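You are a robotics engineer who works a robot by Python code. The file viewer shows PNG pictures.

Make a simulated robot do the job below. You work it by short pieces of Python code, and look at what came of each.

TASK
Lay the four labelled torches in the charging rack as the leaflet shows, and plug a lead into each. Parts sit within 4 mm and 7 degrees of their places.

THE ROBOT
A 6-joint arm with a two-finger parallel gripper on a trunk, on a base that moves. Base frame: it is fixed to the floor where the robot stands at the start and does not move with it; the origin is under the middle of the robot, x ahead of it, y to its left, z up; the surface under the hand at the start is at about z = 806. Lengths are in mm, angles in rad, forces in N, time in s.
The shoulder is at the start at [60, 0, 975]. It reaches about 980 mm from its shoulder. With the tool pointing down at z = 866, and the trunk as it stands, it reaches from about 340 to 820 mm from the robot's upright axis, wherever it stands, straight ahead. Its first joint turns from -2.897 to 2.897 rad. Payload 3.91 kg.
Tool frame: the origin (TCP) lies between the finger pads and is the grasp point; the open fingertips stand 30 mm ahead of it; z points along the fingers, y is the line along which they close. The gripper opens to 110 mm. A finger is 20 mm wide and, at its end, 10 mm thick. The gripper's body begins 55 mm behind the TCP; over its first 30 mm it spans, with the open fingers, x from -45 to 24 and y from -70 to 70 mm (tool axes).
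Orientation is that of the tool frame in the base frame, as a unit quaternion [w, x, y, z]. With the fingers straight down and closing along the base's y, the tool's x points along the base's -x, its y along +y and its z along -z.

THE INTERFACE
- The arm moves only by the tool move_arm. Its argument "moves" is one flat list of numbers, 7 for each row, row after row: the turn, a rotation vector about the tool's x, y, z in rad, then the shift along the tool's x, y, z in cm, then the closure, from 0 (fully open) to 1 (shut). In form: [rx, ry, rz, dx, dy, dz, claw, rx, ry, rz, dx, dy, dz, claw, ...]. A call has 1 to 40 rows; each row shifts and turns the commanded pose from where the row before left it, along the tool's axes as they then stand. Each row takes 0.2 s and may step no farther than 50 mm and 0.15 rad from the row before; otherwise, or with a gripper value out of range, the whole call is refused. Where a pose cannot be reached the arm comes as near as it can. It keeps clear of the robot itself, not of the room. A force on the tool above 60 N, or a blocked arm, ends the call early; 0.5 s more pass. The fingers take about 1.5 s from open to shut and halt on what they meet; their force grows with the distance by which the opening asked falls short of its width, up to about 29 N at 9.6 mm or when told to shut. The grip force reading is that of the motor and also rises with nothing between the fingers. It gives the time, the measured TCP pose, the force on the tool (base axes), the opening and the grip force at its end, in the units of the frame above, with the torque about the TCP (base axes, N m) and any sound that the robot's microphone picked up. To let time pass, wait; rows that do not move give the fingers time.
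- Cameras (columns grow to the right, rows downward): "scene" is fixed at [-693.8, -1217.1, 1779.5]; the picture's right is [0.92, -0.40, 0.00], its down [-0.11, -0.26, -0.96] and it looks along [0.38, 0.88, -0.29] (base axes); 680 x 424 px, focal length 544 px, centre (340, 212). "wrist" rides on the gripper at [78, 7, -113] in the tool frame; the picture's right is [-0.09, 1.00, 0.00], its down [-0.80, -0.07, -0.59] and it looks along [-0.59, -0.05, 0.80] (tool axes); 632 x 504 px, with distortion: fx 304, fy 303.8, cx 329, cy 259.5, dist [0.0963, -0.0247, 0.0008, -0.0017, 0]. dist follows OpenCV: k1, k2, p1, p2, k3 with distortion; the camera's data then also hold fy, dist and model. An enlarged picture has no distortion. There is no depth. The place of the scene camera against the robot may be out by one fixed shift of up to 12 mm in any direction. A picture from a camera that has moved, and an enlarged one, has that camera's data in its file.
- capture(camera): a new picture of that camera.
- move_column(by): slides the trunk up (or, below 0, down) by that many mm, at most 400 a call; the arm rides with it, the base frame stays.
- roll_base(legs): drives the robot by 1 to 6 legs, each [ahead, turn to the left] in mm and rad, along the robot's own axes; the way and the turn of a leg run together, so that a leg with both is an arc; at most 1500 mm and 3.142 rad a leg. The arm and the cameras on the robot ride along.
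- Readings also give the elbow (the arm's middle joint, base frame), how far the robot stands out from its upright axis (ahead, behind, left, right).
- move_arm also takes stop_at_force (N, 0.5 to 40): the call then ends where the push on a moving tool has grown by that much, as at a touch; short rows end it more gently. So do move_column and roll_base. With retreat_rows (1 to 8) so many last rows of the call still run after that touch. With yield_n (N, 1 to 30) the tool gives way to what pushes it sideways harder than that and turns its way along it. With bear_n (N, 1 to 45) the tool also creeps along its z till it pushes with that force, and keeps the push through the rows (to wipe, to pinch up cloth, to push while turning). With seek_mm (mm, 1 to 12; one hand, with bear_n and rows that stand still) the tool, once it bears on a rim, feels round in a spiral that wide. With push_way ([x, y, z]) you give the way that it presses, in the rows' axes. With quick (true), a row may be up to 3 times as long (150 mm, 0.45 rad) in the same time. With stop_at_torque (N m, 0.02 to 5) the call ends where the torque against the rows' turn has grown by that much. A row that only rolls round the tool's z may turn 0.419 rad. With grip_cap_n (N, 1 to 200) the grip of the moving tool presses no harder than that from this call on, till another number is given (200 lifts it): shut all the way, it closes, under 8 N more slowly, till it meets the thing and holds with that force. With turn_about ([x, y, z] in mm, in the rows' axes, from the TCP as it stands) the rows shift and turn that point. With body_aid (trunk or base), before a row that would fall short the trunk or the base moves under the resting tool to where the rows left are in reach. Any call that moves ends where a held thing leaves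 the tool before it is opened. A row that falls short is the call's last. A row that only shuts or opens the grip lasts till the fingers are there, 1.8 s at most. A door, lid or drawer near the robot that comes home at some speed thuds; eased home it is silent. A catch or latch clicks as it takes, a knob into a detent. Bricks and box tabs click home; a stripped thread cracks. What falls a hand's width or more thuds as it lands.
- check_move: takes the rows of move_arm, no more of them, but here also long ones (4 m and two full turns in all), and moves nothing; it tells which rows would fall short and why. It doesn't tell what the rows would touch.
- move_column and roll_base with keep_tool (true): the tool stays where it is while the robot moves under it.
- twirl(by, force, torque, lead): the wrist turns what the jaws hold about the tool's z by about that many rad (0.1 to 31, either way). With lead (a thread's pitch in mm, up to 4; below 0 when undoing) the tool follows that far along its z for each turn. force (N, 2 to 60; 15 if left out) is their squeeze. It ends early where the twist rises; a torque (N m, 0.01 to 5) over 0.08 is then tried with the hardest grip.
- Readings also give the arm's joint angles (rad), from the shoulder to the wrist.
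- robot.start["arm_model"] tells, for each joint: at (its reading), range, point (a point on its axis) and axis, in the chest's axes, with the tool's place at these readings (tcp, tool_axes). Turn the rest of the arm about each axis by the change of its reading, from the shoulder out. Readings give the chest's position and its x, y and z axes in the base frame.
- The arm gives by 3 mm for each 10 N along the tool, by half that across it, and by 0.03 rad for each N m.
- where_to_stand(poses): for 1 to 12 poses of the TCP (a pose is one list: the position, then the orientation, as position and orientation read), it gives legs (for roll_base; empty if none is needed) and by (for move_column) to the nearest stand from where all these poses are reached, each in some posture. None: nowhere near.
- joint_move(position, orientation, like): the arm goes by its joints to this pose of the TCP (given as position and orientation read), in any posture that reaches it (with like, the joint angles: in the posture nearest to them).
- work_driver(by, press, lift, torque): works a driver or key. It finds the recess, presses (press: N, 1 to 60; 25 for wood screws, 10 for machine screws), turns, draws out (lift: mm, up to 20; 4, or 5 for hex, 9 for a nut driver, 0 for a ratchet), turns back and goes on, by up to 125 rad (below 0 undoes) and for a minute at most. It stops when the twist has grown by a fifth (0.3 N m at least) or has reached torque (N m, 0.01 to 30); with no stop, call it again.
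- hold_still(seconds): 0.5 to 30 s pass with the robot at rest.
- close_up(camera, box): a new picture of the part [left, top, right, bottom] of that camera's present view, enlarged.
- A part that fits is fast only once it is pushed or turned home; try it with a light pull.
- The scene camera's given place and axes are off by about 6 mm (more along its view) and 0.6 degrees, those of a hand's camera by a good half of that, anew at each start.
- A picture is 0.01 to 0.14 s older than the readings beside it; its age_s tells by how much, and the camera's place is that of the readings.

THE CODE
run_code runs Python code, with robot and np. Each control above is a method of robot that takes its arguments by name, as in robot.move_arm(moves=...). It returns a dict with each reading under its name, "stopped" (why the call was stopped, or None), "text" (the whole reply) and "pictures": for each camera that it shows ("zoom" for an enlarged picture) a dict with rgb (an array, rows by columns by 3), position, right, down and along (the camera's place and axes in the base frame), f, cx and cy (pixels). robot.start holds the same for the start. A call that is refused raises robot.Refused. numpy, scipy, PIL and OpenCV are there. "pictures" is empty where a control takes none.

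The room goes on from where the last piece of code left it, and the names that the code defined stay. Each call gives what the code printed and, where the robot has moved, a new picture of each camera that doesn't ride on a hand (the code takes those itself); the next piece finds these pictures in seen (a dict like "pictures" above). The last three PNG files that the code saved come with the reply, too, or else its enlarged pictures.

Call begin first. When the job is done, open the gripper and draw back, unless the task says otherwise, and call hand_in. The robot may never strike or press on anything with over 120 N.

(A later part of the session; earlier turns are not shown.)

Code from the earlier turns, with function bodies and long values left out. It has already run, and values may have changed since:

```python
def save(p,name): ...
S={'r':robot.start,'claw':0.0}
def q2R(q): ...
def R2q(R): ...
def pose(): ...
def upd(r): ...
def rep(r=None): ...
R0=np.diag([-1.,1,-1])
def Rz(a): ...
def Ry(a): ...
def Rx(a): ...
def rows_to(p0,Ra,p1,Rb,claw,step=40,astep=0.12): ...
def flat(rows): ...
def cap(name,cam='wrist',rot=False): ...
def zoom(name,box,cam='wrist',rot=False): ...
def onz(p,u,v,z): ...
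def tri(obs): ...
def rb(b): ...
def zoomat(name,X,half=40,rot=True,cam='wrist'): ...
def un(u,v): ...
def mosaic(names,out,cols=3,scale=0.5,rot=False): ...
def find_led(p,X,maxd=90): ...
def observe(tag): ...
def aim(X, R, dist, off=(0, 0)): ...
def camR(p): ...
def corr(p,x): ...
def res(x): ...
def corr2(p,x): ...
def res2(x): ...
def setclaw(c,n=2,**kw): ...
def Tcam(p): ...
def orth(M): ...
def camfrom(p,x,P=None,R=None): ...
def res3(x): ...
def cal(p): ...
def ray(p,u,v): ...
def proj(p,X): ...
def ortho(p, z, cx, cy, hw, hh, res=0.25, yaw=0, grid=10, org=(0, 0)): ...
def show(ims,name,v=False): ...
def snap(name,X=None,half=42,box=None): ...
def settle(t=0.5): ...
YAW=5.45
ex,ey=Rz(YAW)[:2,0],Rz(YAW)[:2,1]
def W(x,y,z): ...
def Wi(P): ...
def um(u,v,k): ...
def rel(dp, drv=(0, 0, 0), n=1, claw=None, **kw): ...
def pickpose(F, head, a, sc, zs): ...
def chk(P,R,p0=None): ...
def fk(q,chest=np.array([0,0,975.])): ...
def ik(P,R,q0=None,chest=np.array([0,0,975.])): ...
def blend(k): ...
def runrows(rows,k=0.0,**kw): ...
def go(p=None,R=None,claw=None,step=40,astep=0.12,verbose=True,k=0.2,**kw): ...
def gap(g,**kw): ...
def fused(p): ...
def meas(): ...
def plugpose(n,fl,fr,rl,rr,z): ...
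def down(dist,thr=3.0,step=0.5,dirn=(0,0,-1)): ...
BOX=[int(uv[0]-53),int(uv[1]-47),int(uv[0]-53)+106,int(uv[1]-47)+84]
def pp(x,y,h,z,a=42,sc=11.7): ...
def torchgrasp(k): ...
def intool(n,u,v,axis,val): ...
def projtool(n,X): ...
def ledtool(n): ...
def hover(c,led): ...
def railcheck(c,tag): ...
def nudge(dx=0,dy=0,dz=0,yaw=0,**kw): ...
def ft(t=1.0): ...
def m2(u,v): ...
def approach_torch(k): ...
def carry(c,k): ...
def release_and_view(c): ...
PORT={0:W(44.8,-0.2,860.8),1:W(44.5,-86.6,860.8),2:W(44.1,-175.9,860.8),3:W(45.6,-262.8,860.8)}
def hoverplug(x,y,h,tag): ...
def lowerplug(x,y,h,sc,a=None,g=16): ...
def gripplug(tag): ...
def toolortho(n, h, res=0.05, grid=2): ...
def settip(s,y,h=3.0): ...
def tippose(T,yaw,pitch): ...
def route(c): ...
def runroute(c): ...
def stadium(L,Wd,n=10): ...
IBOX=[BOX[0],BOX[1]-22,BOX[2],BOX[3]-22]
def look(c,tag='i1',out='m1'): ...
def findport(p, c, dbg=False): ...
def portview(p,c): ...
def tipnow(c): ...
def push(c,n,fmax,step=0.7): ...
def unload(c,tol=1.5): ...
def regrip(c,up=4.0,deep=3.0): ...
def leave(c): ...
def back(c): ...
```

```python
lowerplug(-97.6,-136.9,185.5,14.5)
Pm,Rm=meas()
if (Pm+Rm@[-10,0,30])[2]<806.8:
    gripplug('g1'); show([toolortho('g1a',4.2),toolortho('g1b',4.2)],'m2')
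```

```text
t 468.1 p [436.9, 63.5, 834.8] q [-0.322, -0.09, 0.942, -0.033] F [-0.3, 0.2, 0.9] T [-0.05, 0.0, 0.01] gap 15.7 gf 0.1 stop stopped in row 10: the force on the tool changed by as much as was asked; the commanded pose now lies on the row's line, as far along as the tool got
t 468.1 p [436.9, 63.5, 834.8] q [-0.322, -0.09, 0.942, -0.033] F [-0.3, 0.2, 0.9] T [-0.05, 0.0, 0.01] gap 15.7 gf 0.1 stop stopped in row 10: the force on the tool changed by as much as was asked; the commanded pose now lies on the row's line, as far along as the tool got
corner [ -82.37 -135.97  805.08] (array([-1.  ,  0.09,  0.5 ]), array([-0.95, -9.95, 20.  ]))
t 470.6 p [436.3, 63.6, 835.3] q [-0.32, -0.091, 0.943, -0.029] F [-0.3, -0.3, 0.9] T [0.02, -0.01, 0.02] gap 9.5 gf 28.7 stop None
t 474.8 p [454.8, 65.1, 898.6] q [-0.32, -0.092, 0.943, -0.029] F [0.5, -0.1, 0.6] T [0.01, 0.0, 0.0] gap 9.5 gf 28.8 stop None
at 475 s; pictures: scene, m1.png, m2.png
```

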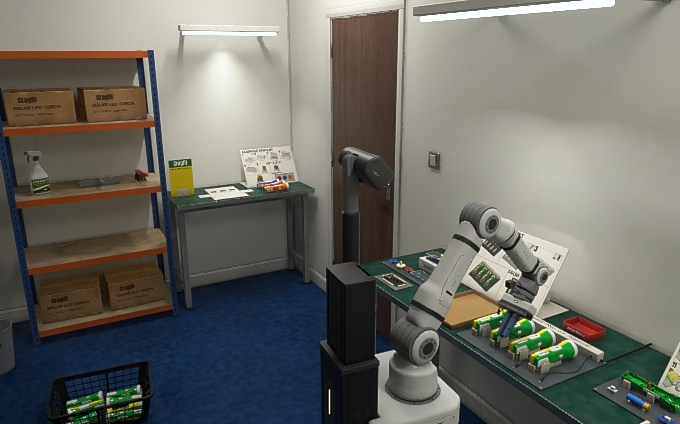

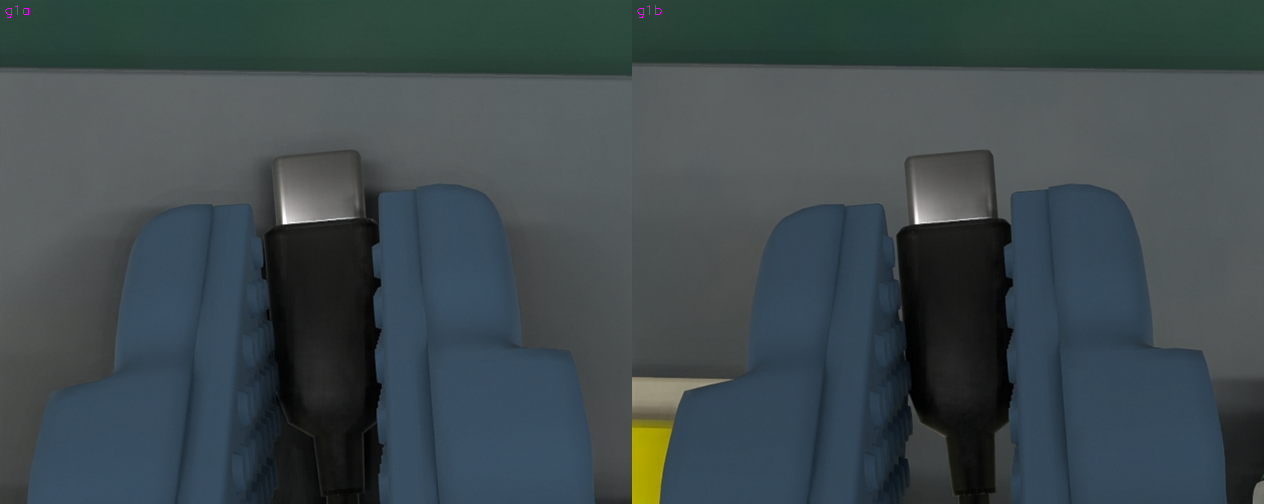

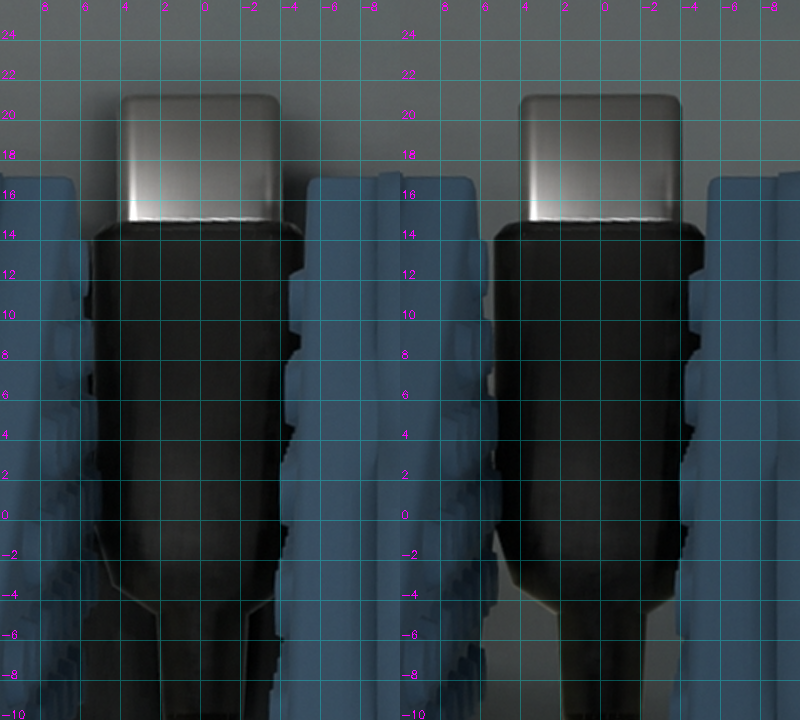

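```python
settip(21.3,0.0)
def toport(c,by=0.7):
    for P,R in route(c):
        r=go(P,R,step=12,astep=0.09,verbose=False)
        if r['stopped']: rep(); return
    RI=Rz(YAW+90)@Ry(S['a']-90)@R0; T=PORT[c]+np.r_[0.35*ex+by*ey,0]
    go(T+[0,0,12]-RI@S['tip'],RI,step=3,k=0.5,verbose=False,stop_at_force=3)
    go(T+[0,0,8]-RI@S['tip'],RI,step=2,k=0.4,verbose=False,stop_at_force=3)
    go(T+[0,0,4]-RI@S['tip'],RI,step=2,k=0.0,verbose=False,stop_at_force=3); rep()
    p=look(c); portview(p,c)
    zoomat('s1',W(60,-87.5*c-40,890),40,rot=False,cam='scene')
toport(1)
```

```text
tip [ 8.73  0.   40.58] a 37.480994849539854
t 484.9 p [553.5, 97.9, 897.2] q [-0.297, 0.664, -0.604, -0.327] F [0.2, 0.0, 0.0] T [0.01, 0.0, -0.01] gap 9.5 gf 29.5 stop None
tip-port (rack axes) [1.53 0.82 4.37] axis [ 0. -0. -1.] wide [-1.  0. -0.]
port seen (at mapped Y) minus mapped [ 0.77 -0.    0.59] (321.31891223733004, 241.24412855377008, np.int32(99), np.int32(16))
at 485 s; pictures: scene, m1.png, s1.png
```

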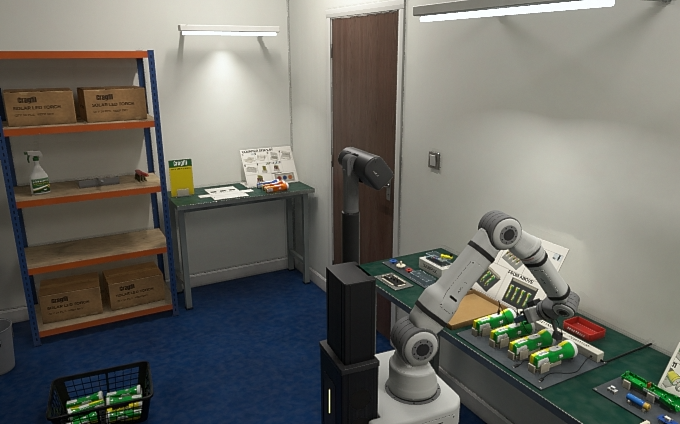

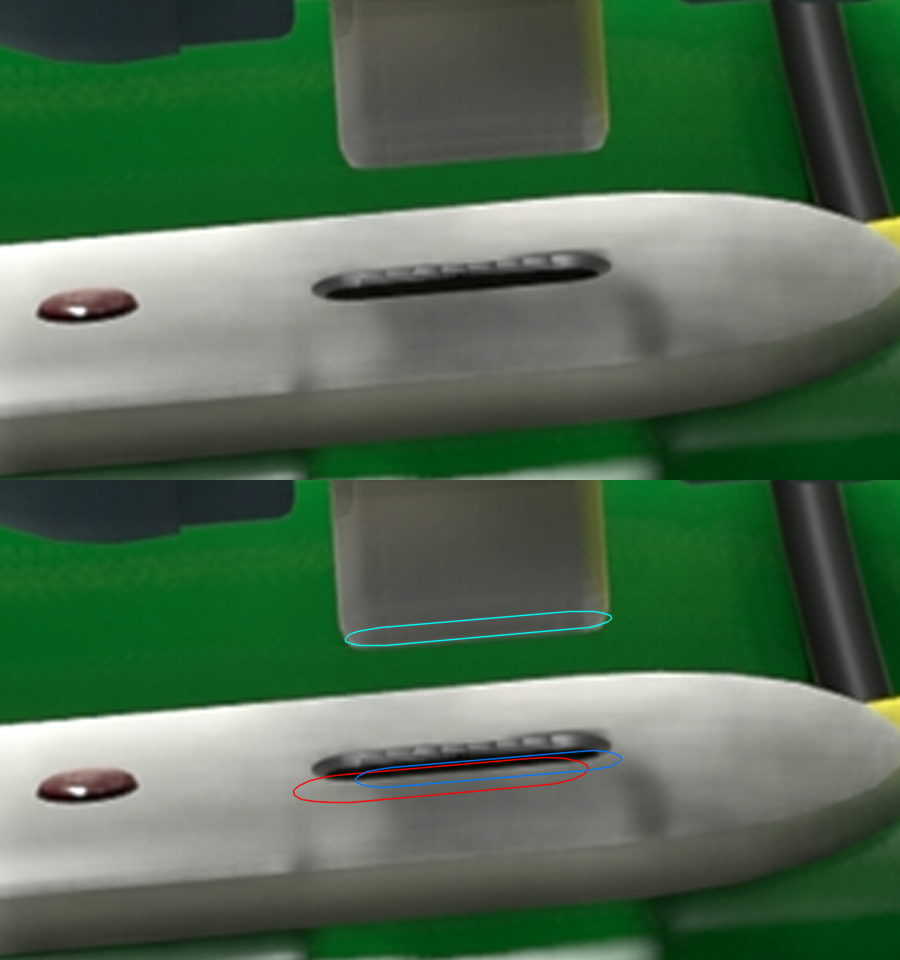

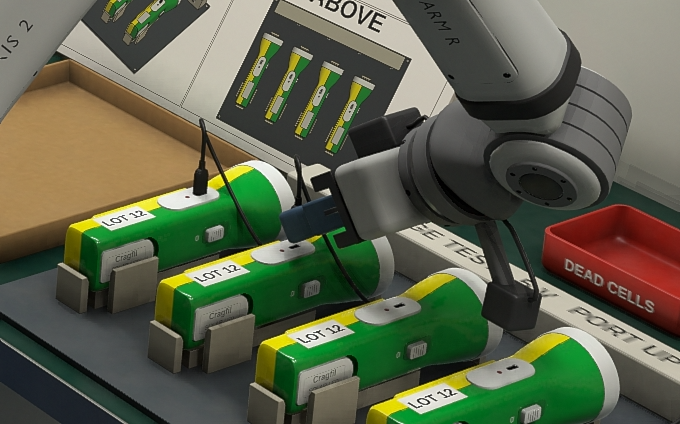

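```python
def xerr(c):
    settle(); p=snap('i1',box=IBOX); P,R=fused(p); T=P+R@S['tip']; X=portview(p,c)
    if X is None: return None
    e=Wi(T)-Wi(X); print('tip - seen port',e); return e
nudge(-0.75,0,-1.5); e=xerr(1)
if e is not None and abs(e[0])>0.35: nudge(-e[0],0,0); e=xerr(1)
r=down(7,thr=2.5,step=0.3); print(ft())
p=look(1)
```

```text
port seen (at mapped Y) minus mapped [-0.54  0.   -0.25] (315.7329650092081, 259.1922651933702, np.int32(99), np.int32(26))
tip - seen port [0.1  0.36 2.28]
t 488.5 p [550.6, 96.9, 892.9] q [-0.297, 0.664, -0.604, -0.327] F [-1.0, 0.5, 1.3] T [-0.01, 0.0, 0.0] gap 9.5 gf 29.0 stop stopped in row 7: the force on the tool changed by as much as was asked; the commanded pose now lies on the row's line, as far along as the tool got
(array([-0.38,  0.24,  0.6 ]), array([ 32.71,  27.02, -30.  ]))
tip-port (rack axes) [-0.38  0.75  0.47] axis [ 0. -0. -1.] wide [-1.  0. -0.]
at 490 s; pictures: scene, m1.png
```

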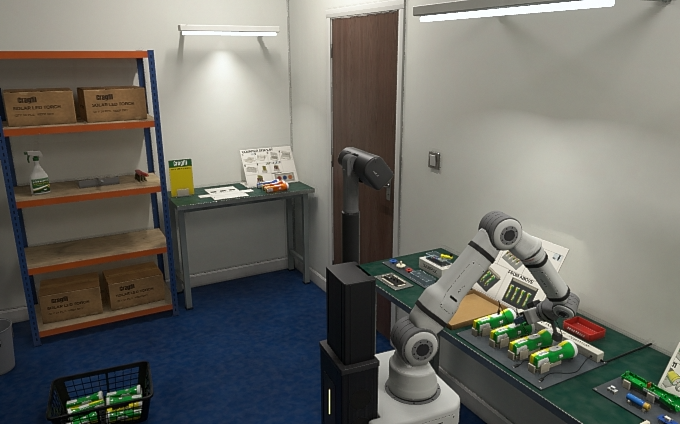

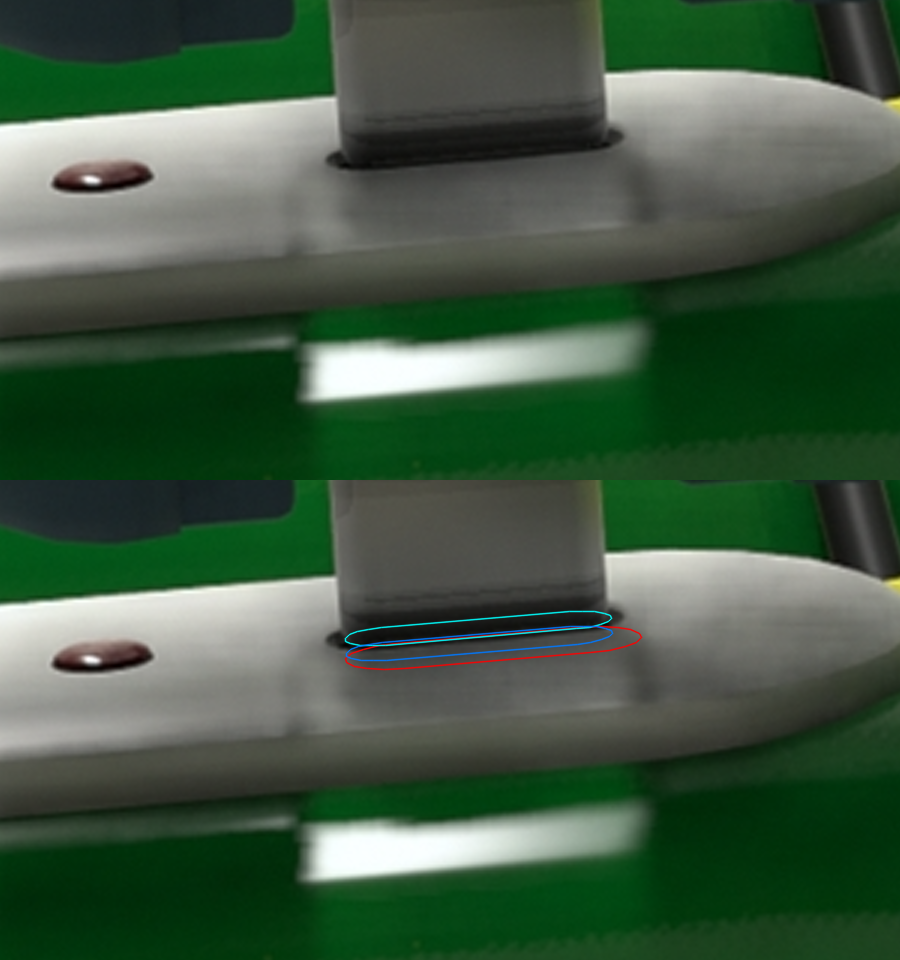

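```python
push(1,7,7.5,step=0.8)
p=look(1)
```

```text
[-0.38  0.75  0.47] [0.24 0.38 1.1 ] [ 36.97 -33.66 -40.  ] ry 33.6 []
[0.29 1.26 0.08] [-0.78 -1.83  2.7 ] [21.81 18.01 20.  ] ry 8.1 []
[ 0.3   1.34 -0.13] [ 1.05 -0.6   3.6 ] [ 26.07 -42.67 -10.  ] ry 7.2 []
[-0.09  1.29 -0.89] [-1.29  0.12  5.  ] [173.98  33.63  20.  ] ry 34.8 []
[-0.09  1.29 -0.87] [-0.83  0.78  4.9 ] [126.11  58.29  30.  ] ry 25.7 []
[-0.41  1.38 -1.52] [-0.51  0.95  7.2 ] [183.94  32.68  10.  ] ry 25.5 []
[-0.22  1.25 -1.68] [-0.92  0.89  6.3 ] [194.84  41.68  60.  ] ry 30.9 []
tip-port (rack axes) [-0.22  1.25 -1.68] axis [ 0.  0. -1.] wide [-1.  0. -0.]
at 498 s; pictures: scene, m1.png
```

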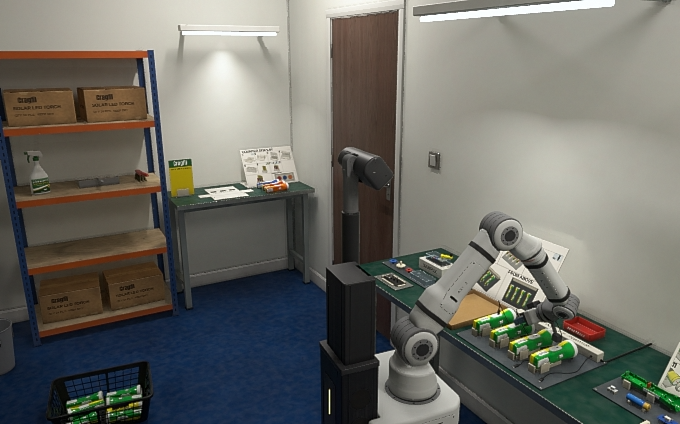

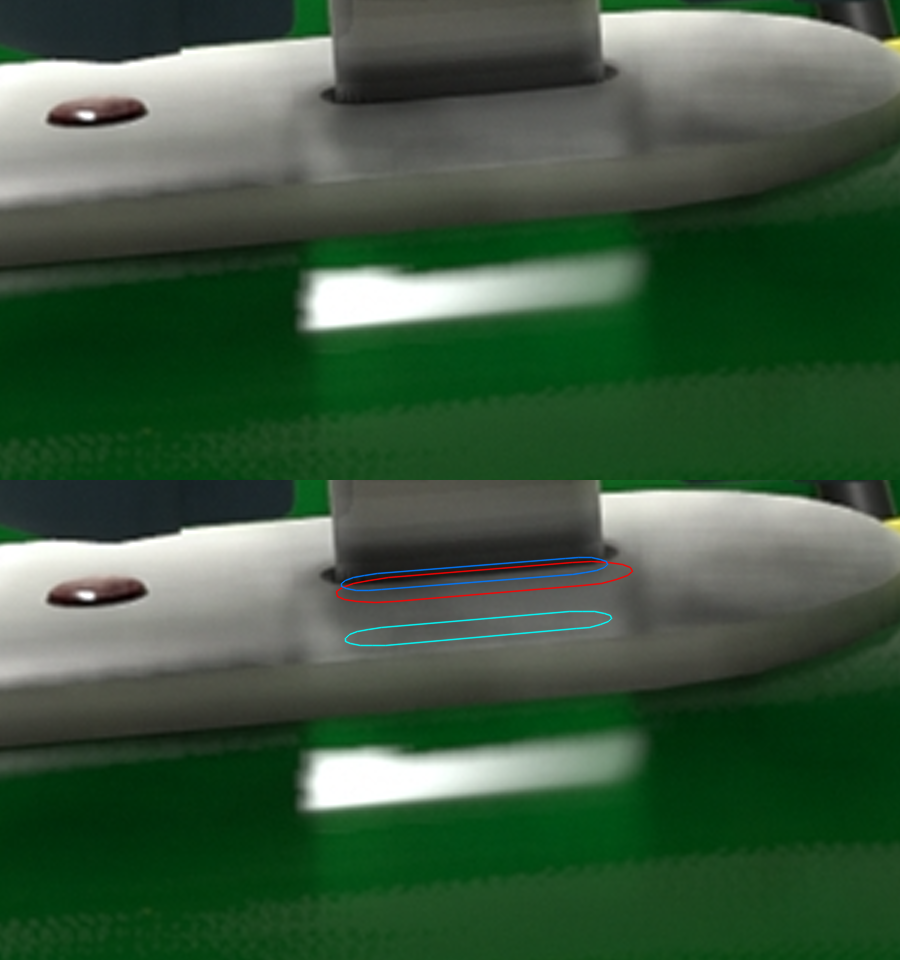

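```python
push(1,9,11.5,step=0.8)
snap('j3',box=BOX)
d=tipnow(1)[2]
if d<-3.5:
    regrip(1,up=3.0,deep=3.0)
    nudge(dz=-2.0,step=0.7)
    push(1,12,16,step=0.8)
    snap('i0z',box=BOX); mosaic(['j3','j1','j2','i0z'],'m2',cols=2,scale=1,rot=True)
```

```text
[ 0.21  1.56 -2.15] [-1.2   1.12  8.3 ] [290.59  -7.63  10.  ] ry 35.0 []
[ 0.17  1.2  -3.  ] [-0.87  1.39  7.8 ] [262.62  15.13  10.  ] ry 33.7 []
[ 0.14  1.28 -3.79] [-0.53  1.86 10.1 ] [292.49  12.28  30.  ] ry 29.0 []
[ 0.34  0.95 -4.62] [ 2.1 -1.1  7. ] [226.11 -51.71 -30.  ] ry 32.3 []
[ 0.22  1.1  -5.68] [-1.77 -1.74  7.7 ] [183.94  32.68  30.  ] ry 23.9 ['heard: snap']
[ 0.11  1.29 -5.35] [ 1.62  0.15 11.5 ] [255.98 -54.56 -30.  ] ry 22.3 []
[ 0.5   1.15 -5.69] [-2.32 -1.18 13.2 ] [356.02  46.4   10.  ] ry 27.0 []
unloaded [-0.19  1.32 -5.39] [ 3.07 -0.49  0.9 ]
open (array([-0.36,  0.44, -0.3 ]), array([-20.86,  -8.06,  50.  ]))
t 511.6 p [553.1, 102.1, 891.4] q [-0.297, 0.665, -0.602, -0.328] F [0.2, -0.7, 0.6] T [0.02, 0.03, 0.03] gap 9.6 gf 28.8 stop None
new tip [13.66  1.82 39.71] (array([-0.79, -0.93,  0.4 ]), array([  0.,   0., -10.]))
[-0.53  1.36 -5.44] [-0.8   0.08  6.  ] [173.03  23.67  30.  ] ry 28.8 []
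[-0.3   1.56 -5.57] [0.34 0.37 8.  ] [203.84  30.78  30.  ] ry 25.5 []
[-0.4   0.89 -6.99] [ 1.19 -0.21 10.5 ] [244.12 -73.52 -20.  ] ry 23.2 []
[-0.4   1.02 -7.19] [ 0.71  1.14 10.9 ] [289.64 -17.59  10.  ] ry 26.6 []
[-0.79  1.22 -7.72] [-0.36  1.54 13.7 ] [412.9   10.83 -40.  ] ry 30.1 []
[-0.55  0.78 -7.43] [-0.43  2.85 14.4 ] [453.66  16.99 -10.  ] ry 31.5 []
[-0.24  0.81 -7.07] [-0.75  0.57 17.8 ] [438.5   68.66  30.  ] ry 24.6 []
at 520 s; pictures: scene, m2.png
```

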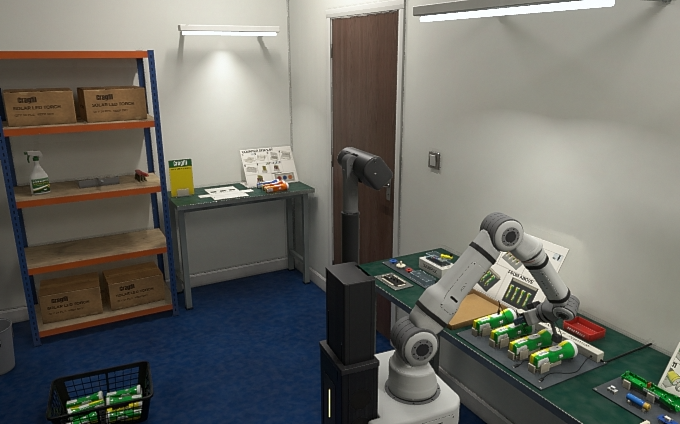

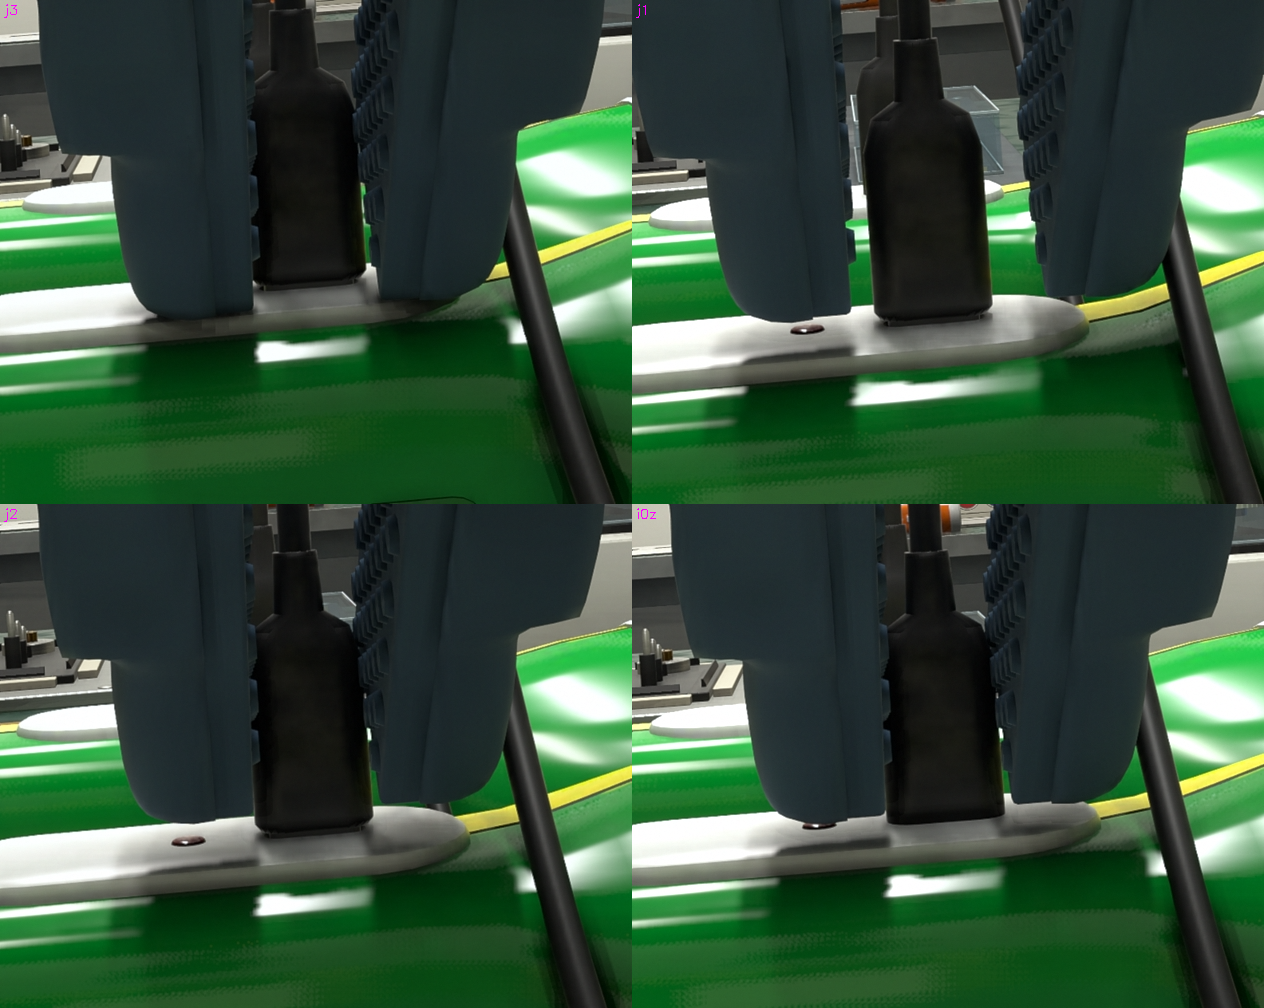

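```python
leave(1)
```

```text
unloaded [-0.74  1.24 -6.82] [-0.83 -0.32  0.3 ]
t 528.1 p [553.9, 89.5, 892.4] q [-0.297, 0.665, -0.602, -0.328] F [0.8, -0.2, -0.4] T [0.01, 0.0, 0.0] gap 17.8 gf 0.0 stop None
t 530.2 p [556.0, 57.1, 901.2] q [-0.297, 0.665, -0.602, -0.328] F [0.3, 0.7, 0.3] T [0.0, -0.03, -0.03] gap 17.8 gf 0.1 stop None
at 531 s; pictures: scene, m1.png, s1.png
```

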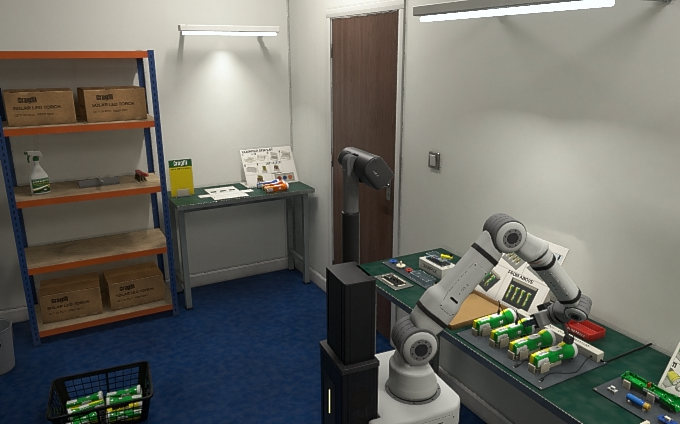

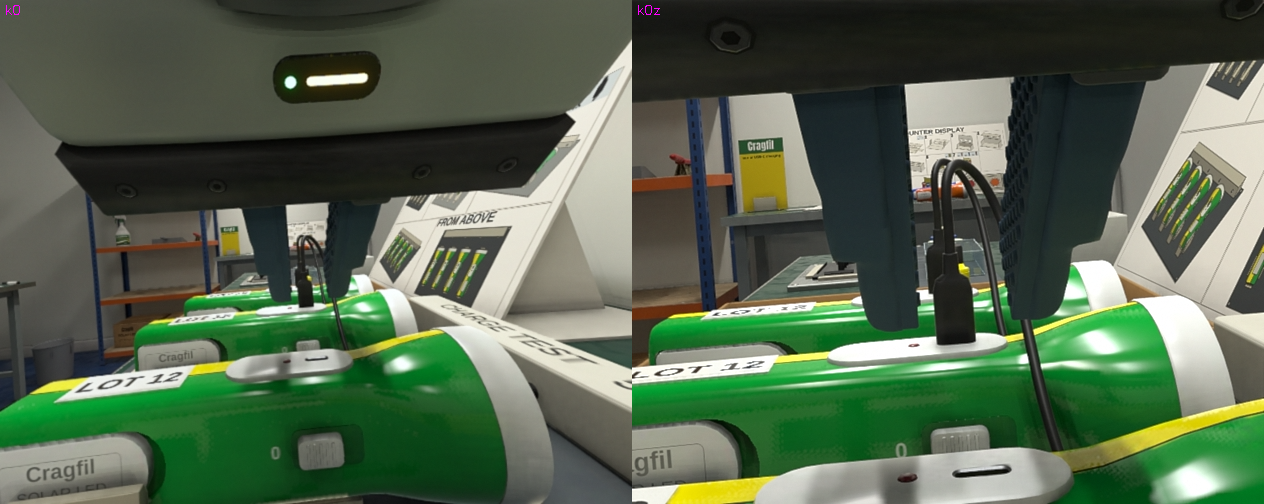

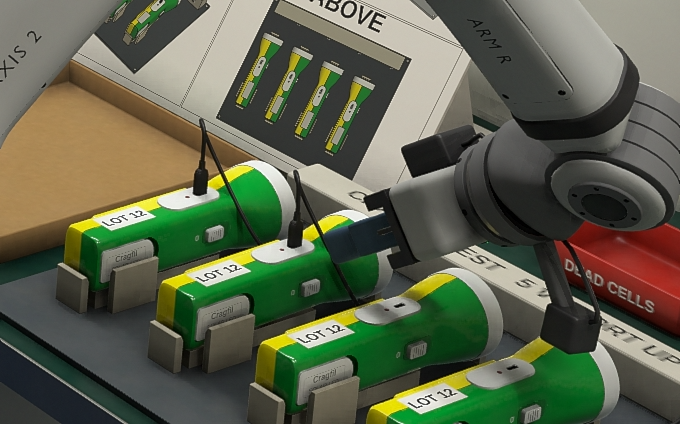

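```python
back(1)
hoverplug(-96,-218.5,180,'q2')
```

```text
t 538.4 p [467.4, -16.1, 979.9] q [-0.218, -0.047, 0.975, -0.009] F [-0.1, 0.9, 0.2] T [0.02, -0.02, 0.02] gap 17.8 gf 0.1 stop None
t 544.2 p [433.0, -17.7, 868.9] q [-0.325, -0.043, 0.945, -0.017] F [0.5, 0.6, -1.4] T [0.02, -0.02, 0.0] gap 29.6 gf 0.1 stop None
at 544 s; pictures: scene, m2.png
```

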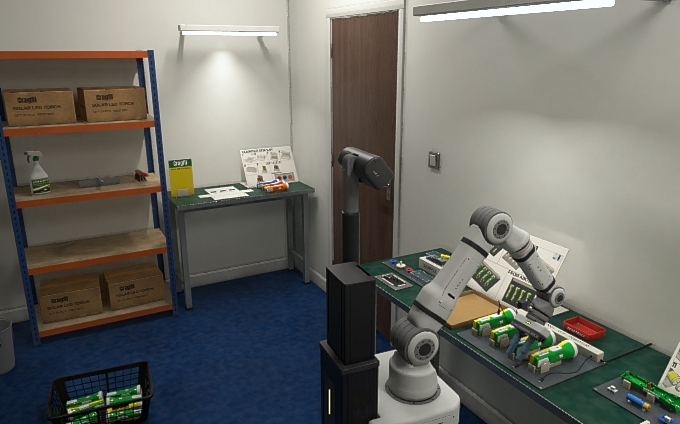

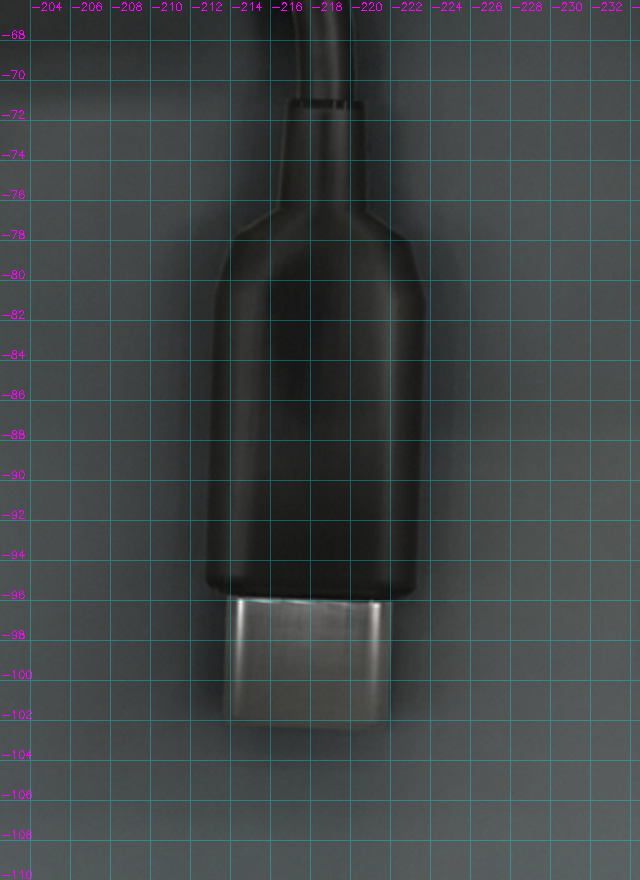

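```python
lowerplug(-95.7,-218.0,178.2,14.5)
Pm,Rm=meas()
if (Pm+Rm@[-10,0,30])[2]<806.8:
    gripplug('g2'); show([toolortho('g2a',4.2),toolortho('g2b',4.2)],'m2')
```

```text
t 552.8 p [446.2, -17.9, 836.6] q [-0.325, -0.029, 0.945, -0.009] F [0.3, 0.0, 1.0] T [-0.04, 0.02, 0.0] gap 15.3 gf 0.0 stop stopped in row 10: the force on the tool changed by as much as was asked; the commanded pose now lies on the row's line, as far along as the tool got
t 552.8 p [446.2, -17.9, 836.6] q [-0.325, -0.029, 0.945, -0.009] F [0.3, 0.0, 1.0] T [-0.04, 0.02, 0.0] gap 15.3 gf 0.0 stop stopped in row 10: the force on the tool changed by as much as was asked; the commanded pose now lies on the row's line, as far along as the tool got
corner [ -81.97 -217.84  805.74] (array([-0.83, -0.32,  1.4 ]), array([-29.86,   2.85,   0.  ]))
t 555.1 p [446.5, -18.0, 836.6] q [-0.325, -0.029, 0.945, -0.009] F [0.5, -0.3, 0.8] T [-0.05, 0.02, 0.02] gap 9.8 gf 29.6 stop None
t 559.3 p [464.9, -19.1, 897.0] q [-0.325, -0.029, 0.945, -0.009] F [-0.1, 0.0, 0.0] T [0.01, 0.01, 0.0] gap 9.8 gf 28.4 stop None
at 559 s; pictures: scene, m1.png, m2.png
```

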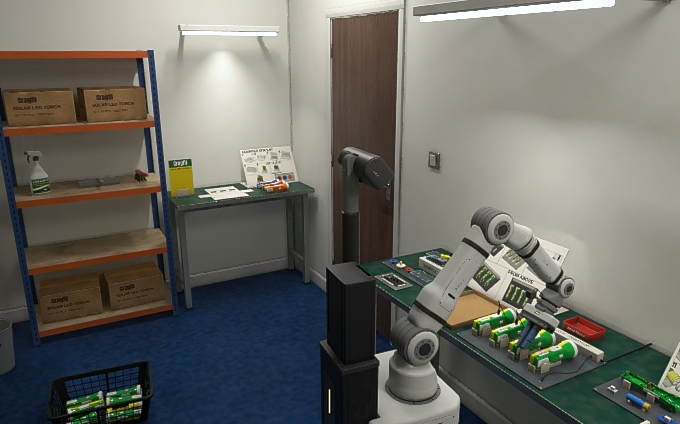

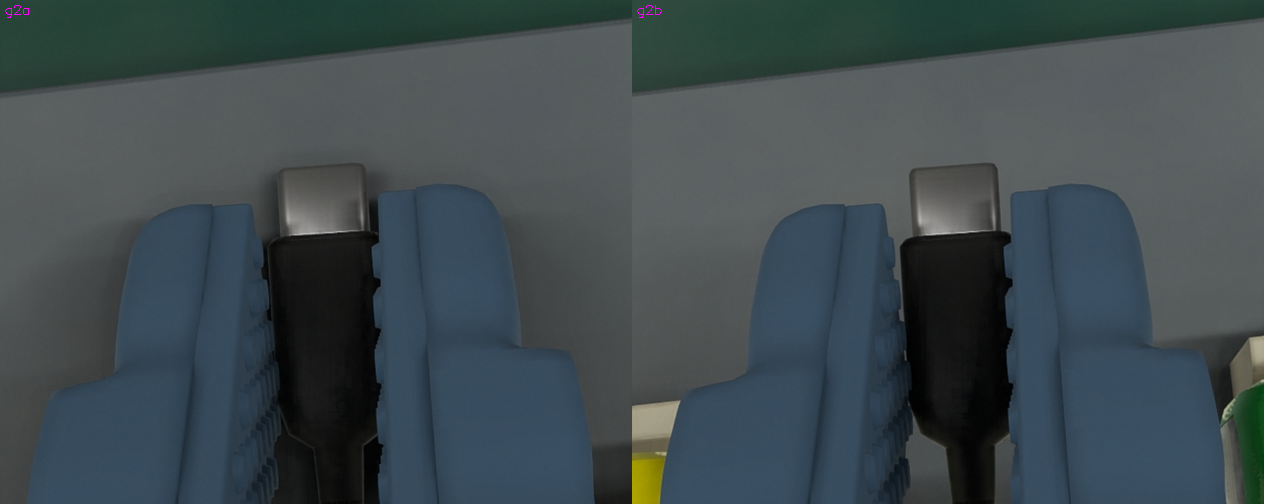

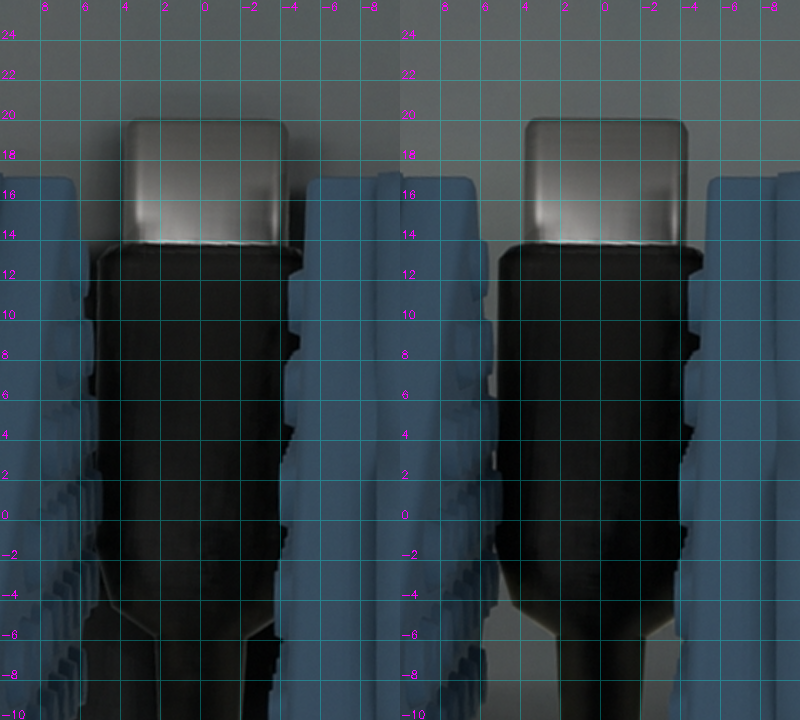

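```python
settip(20.1,-0.3)
toport(2,by=0.8)
```

```text
tip [ 7.69  0.3  40.  ] a 37.977692147401505
t 570.2 p [560.2, 8.8, 894.8] q [-0.294, 0.664, -0.605, -0.325] F [0.2, 1.3, -0.4] T [0.0, -0.02, -0.01] gap 9.8 gf 29.0 stop None
tip-port (rack axes) [0.18 1.41 3.37] axis [-0.  0. -1.] wide [-1. -0.  0.]
port seen (at mapped Y) minus mapped [0.29 0.   0.39] (316.3303267187813, 261.9518941671678, np.int32(99), np.int32(16))
at 571 s; pictures: scene, m1.png, s1.png
```

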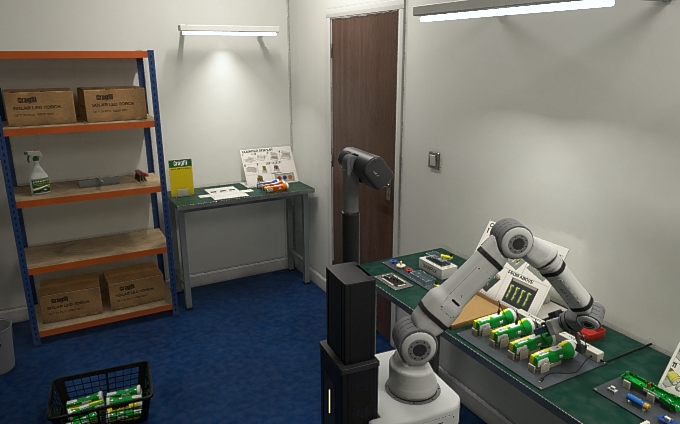

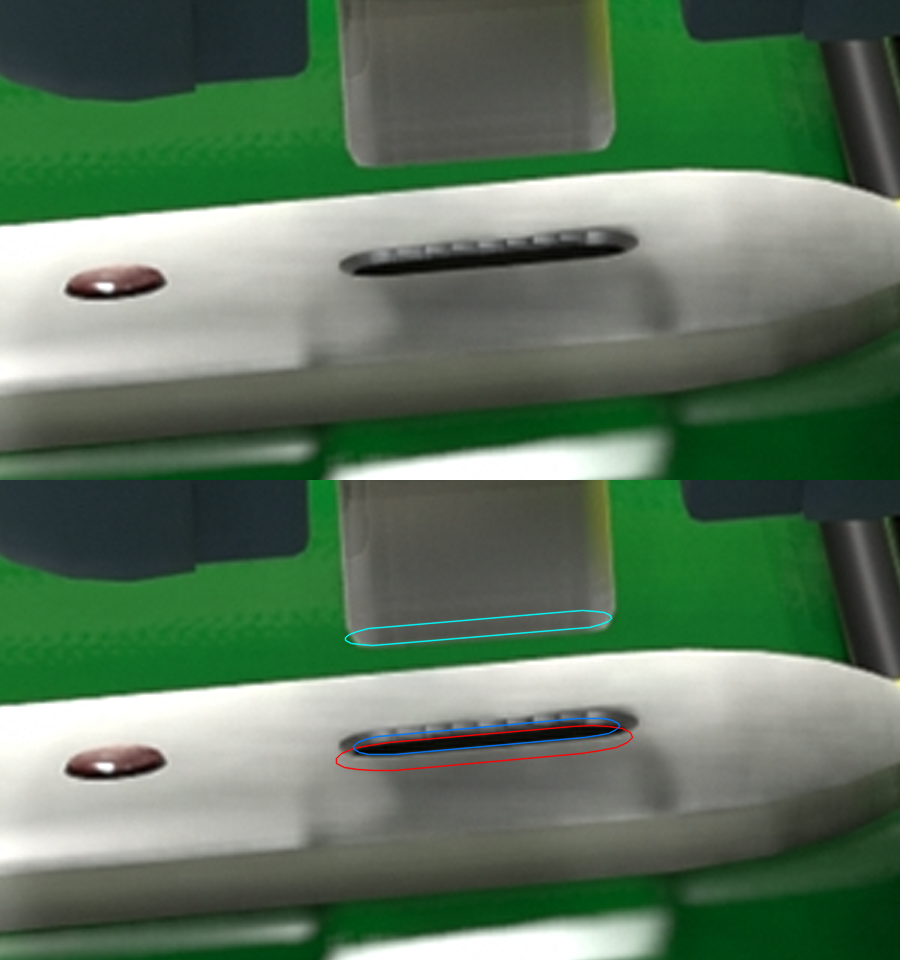

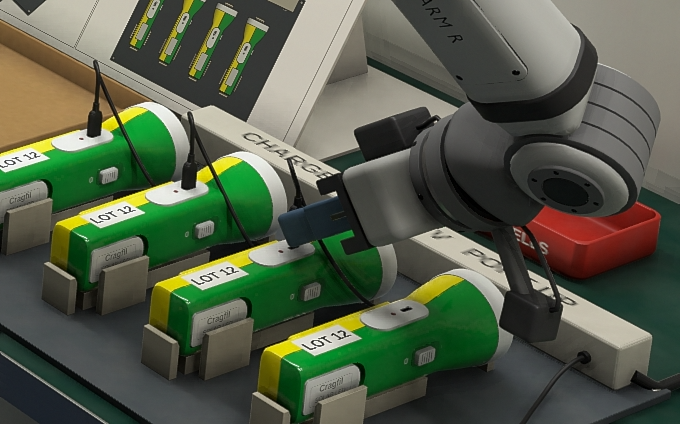

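```python
nudge(0.1,-0.3,0)
r=down(7,thr=2.5,step=0.3); print(ft(),tipnow(2))
push(2,6,7,step=0.8)
p=look(2)
```

```text
t 574.8 p [561.3, 8.1, 891.5] q [-0.294, 0.664, -0.605, -0.326] F [0.0, 0.0, 0.7] T [0.05, 0.01, 0.01] gap 9.8 gf 28.8 stop stopped in row 16: the force on the tool changed by as much as was asked; the commanded pose now lies on the row's line, as far along as the tool got
(array([-0.09,  0.11,  0.7 ]), array([-46.92,  34.61,  10.  ])) [ 0.83  0.34 -0.22]
[ 0.83  0.34 -0.22] [-0.59  0.16  0.3 ] [ 30.81   7.11 -20.  ] ry 102.7 []
[ 0.66  0.62 -0.46] [-1.12  0.91  2.9 ] [ 88.64 -18.5    0.  ] ry 30.6 []
[ 1.14  0.52 -0.46] [-0.63 -0.24  4.4 ] [129.41 -12.35  40.  ] ry 29.4 []
[ 1.12  0.51 -0.56] [-0.59  0.16  5.4 ] [138.42 -23.25  10.  ] ry 25.6 []
[ 0.88  0.26 -0.87] [ 0.8  -0.08  6.9 ] [173.49 -76.82 -30.  ] ry 25.1 []
[ 1.37  0.08 -1.86] [-0.23  0.73  7.9 ] [261.67   5.17  10.  ] ry 33.1 []
tip-port (rack axes) [ 1.37  0.07 -1.86] axis [-0.    0.01 -1.  ] wide [-1.  0.  0.]
at 582 s; pictures: scene, m1.png
```

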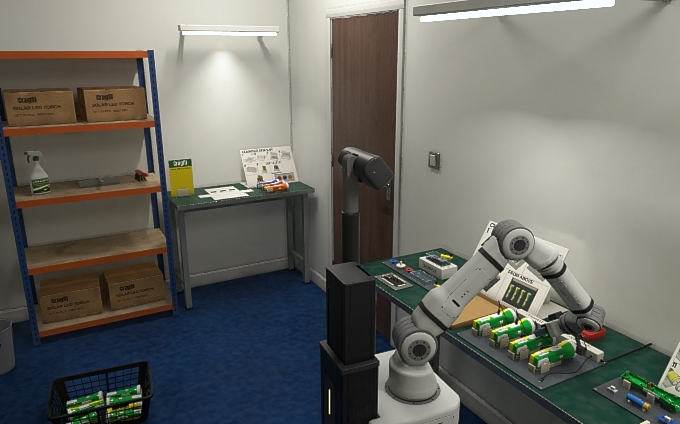

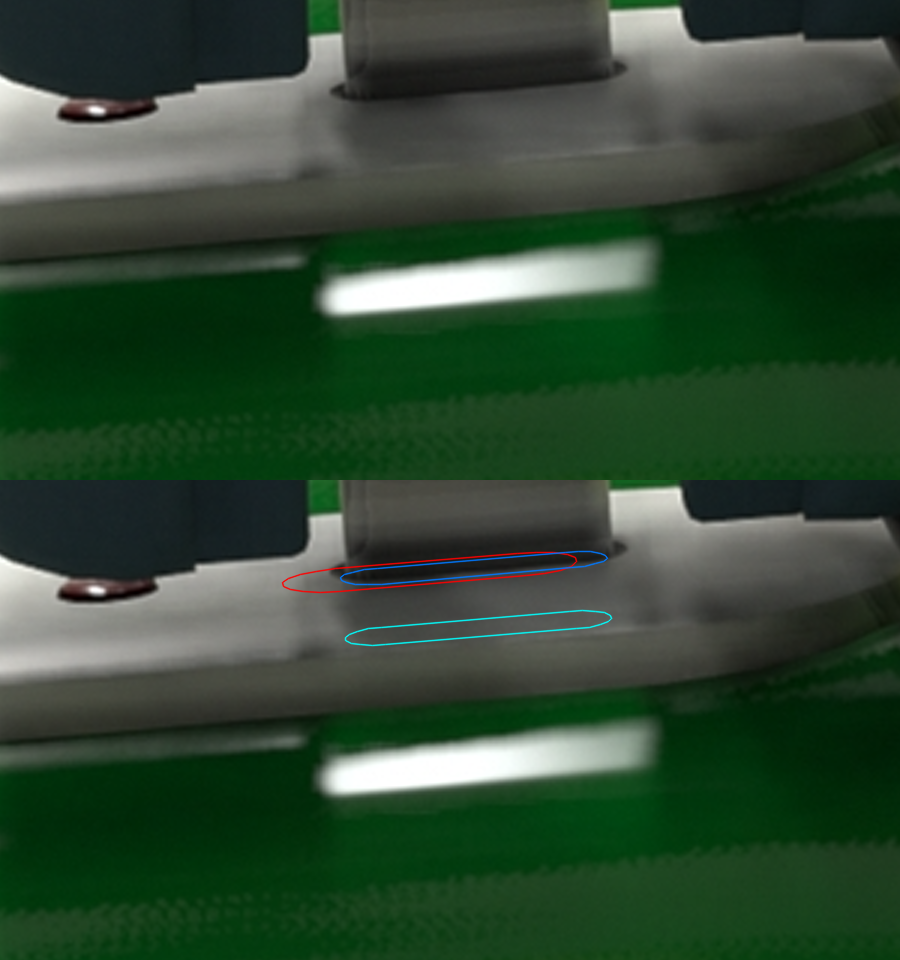

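```python
def finish(c,up):
    push(c,9,11.3,step=0.8)
    snap('j3',box=BOX)
    d=tipnow(c)[2]
    if d<-3.3:
        regrip(c,up=up,deep=3.0)
        nudge(dz=-2.0,step=0.7)
        push(c,14,16,step=0.8)
        snap('i0z',box=BOX); mosaic(['j3','j1','j2','i0z'],'m2',cols=2,scale=1,rot=True)
    else: mosaic(['j3'],'m2',cols=1,scale=1.5,rot=True)
finish(2,4.0)
```

```text
[ 1.36  0.05 -1.86] [0.16 0.59 7.  ] [230.86  -1.94 -10.  ] ry 33.0 []
[ 1.2   0.19 -1.75] [0.22 1.28 6.8 ] [231.81   8.02  10.  ] ry 34.1 []
[ 1.33  0.46 -2.57] [-1.18  1.32  9.5 ] [280.63  -6.68 -10.  ] ry 29.5 []
[ 1.39  0.46 -2.64] [ 0.53  1.36 10.7 ] [301.49   1.37 -10.  ] ry 28.2 []
[ 1.63  0.35 -2.93] [ 0.66  1.64 12.4 ] [355.52 -64.06  20.  ] ry 28.7 []
at 587 s; pictures: scene, m2.png
```

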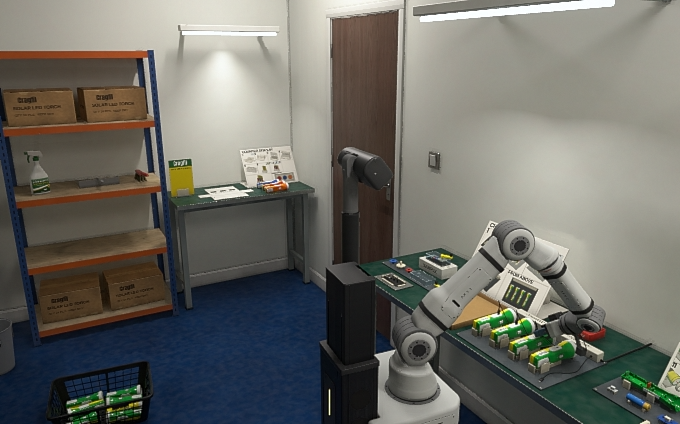

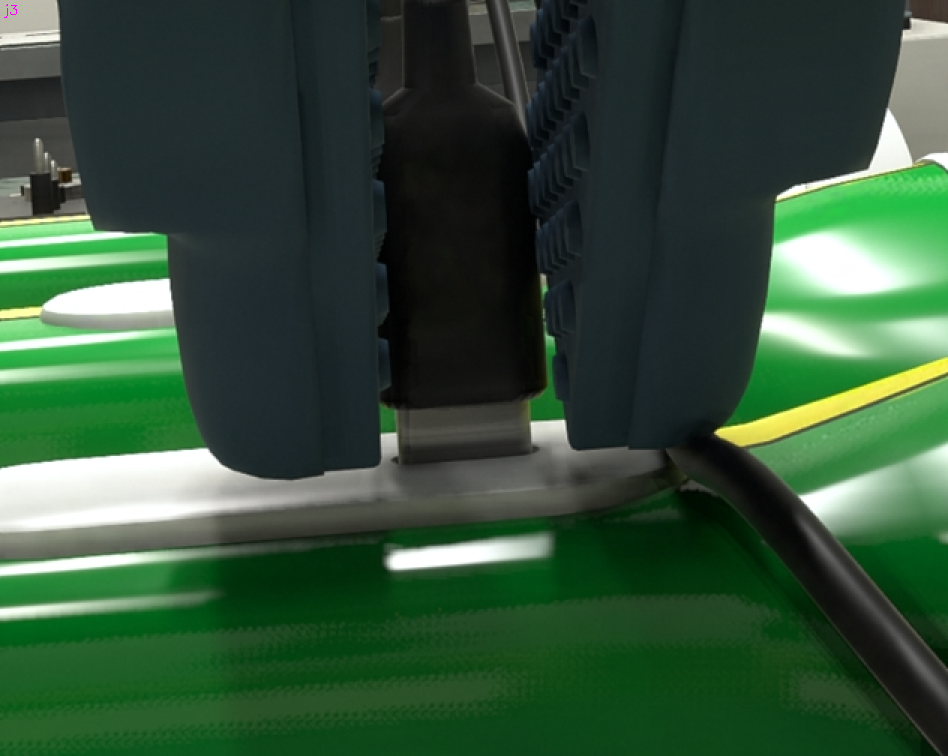

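```python
regrip(2,up=5.0,deep=4.0)
mosaic(['j0','j1','j2'],'m2',cols=3,scale=0.7,rot=True)
snap('k0z',PORT[2]+[0,0,20],half=90); mosaic(['k0z'],'m1',cols=1,scale=1.5,rot=True)
zoomat('s1',W(60,-87.5*2-20,880),35,rot=False,cam='scene')
```

```text
unloaded [ 1.34  1.14 -2.07] [ 0.13  0.29 -1.4 ]
open (array([-0.05, -0.5 ,  1.  ]), array([ -9.95,   0.95, -20.  ]))
t 595.8 p [561.2, 13.2, 895.0] q [-0.294, 0.665, -0.605, -0.325] F [-0.4, -0.1, -0.4] T [0.0, 0.0, 0.01] gap 9.9 gf 29.3 stop None
new tip [13.44  0.38 39.78] (array([-0.25,  0.53,  0.  ]), array([ 32.71,  27.02, -10.  ]))
at 596 s; pictures: scene, m2.png, m1.png, s1.png
```

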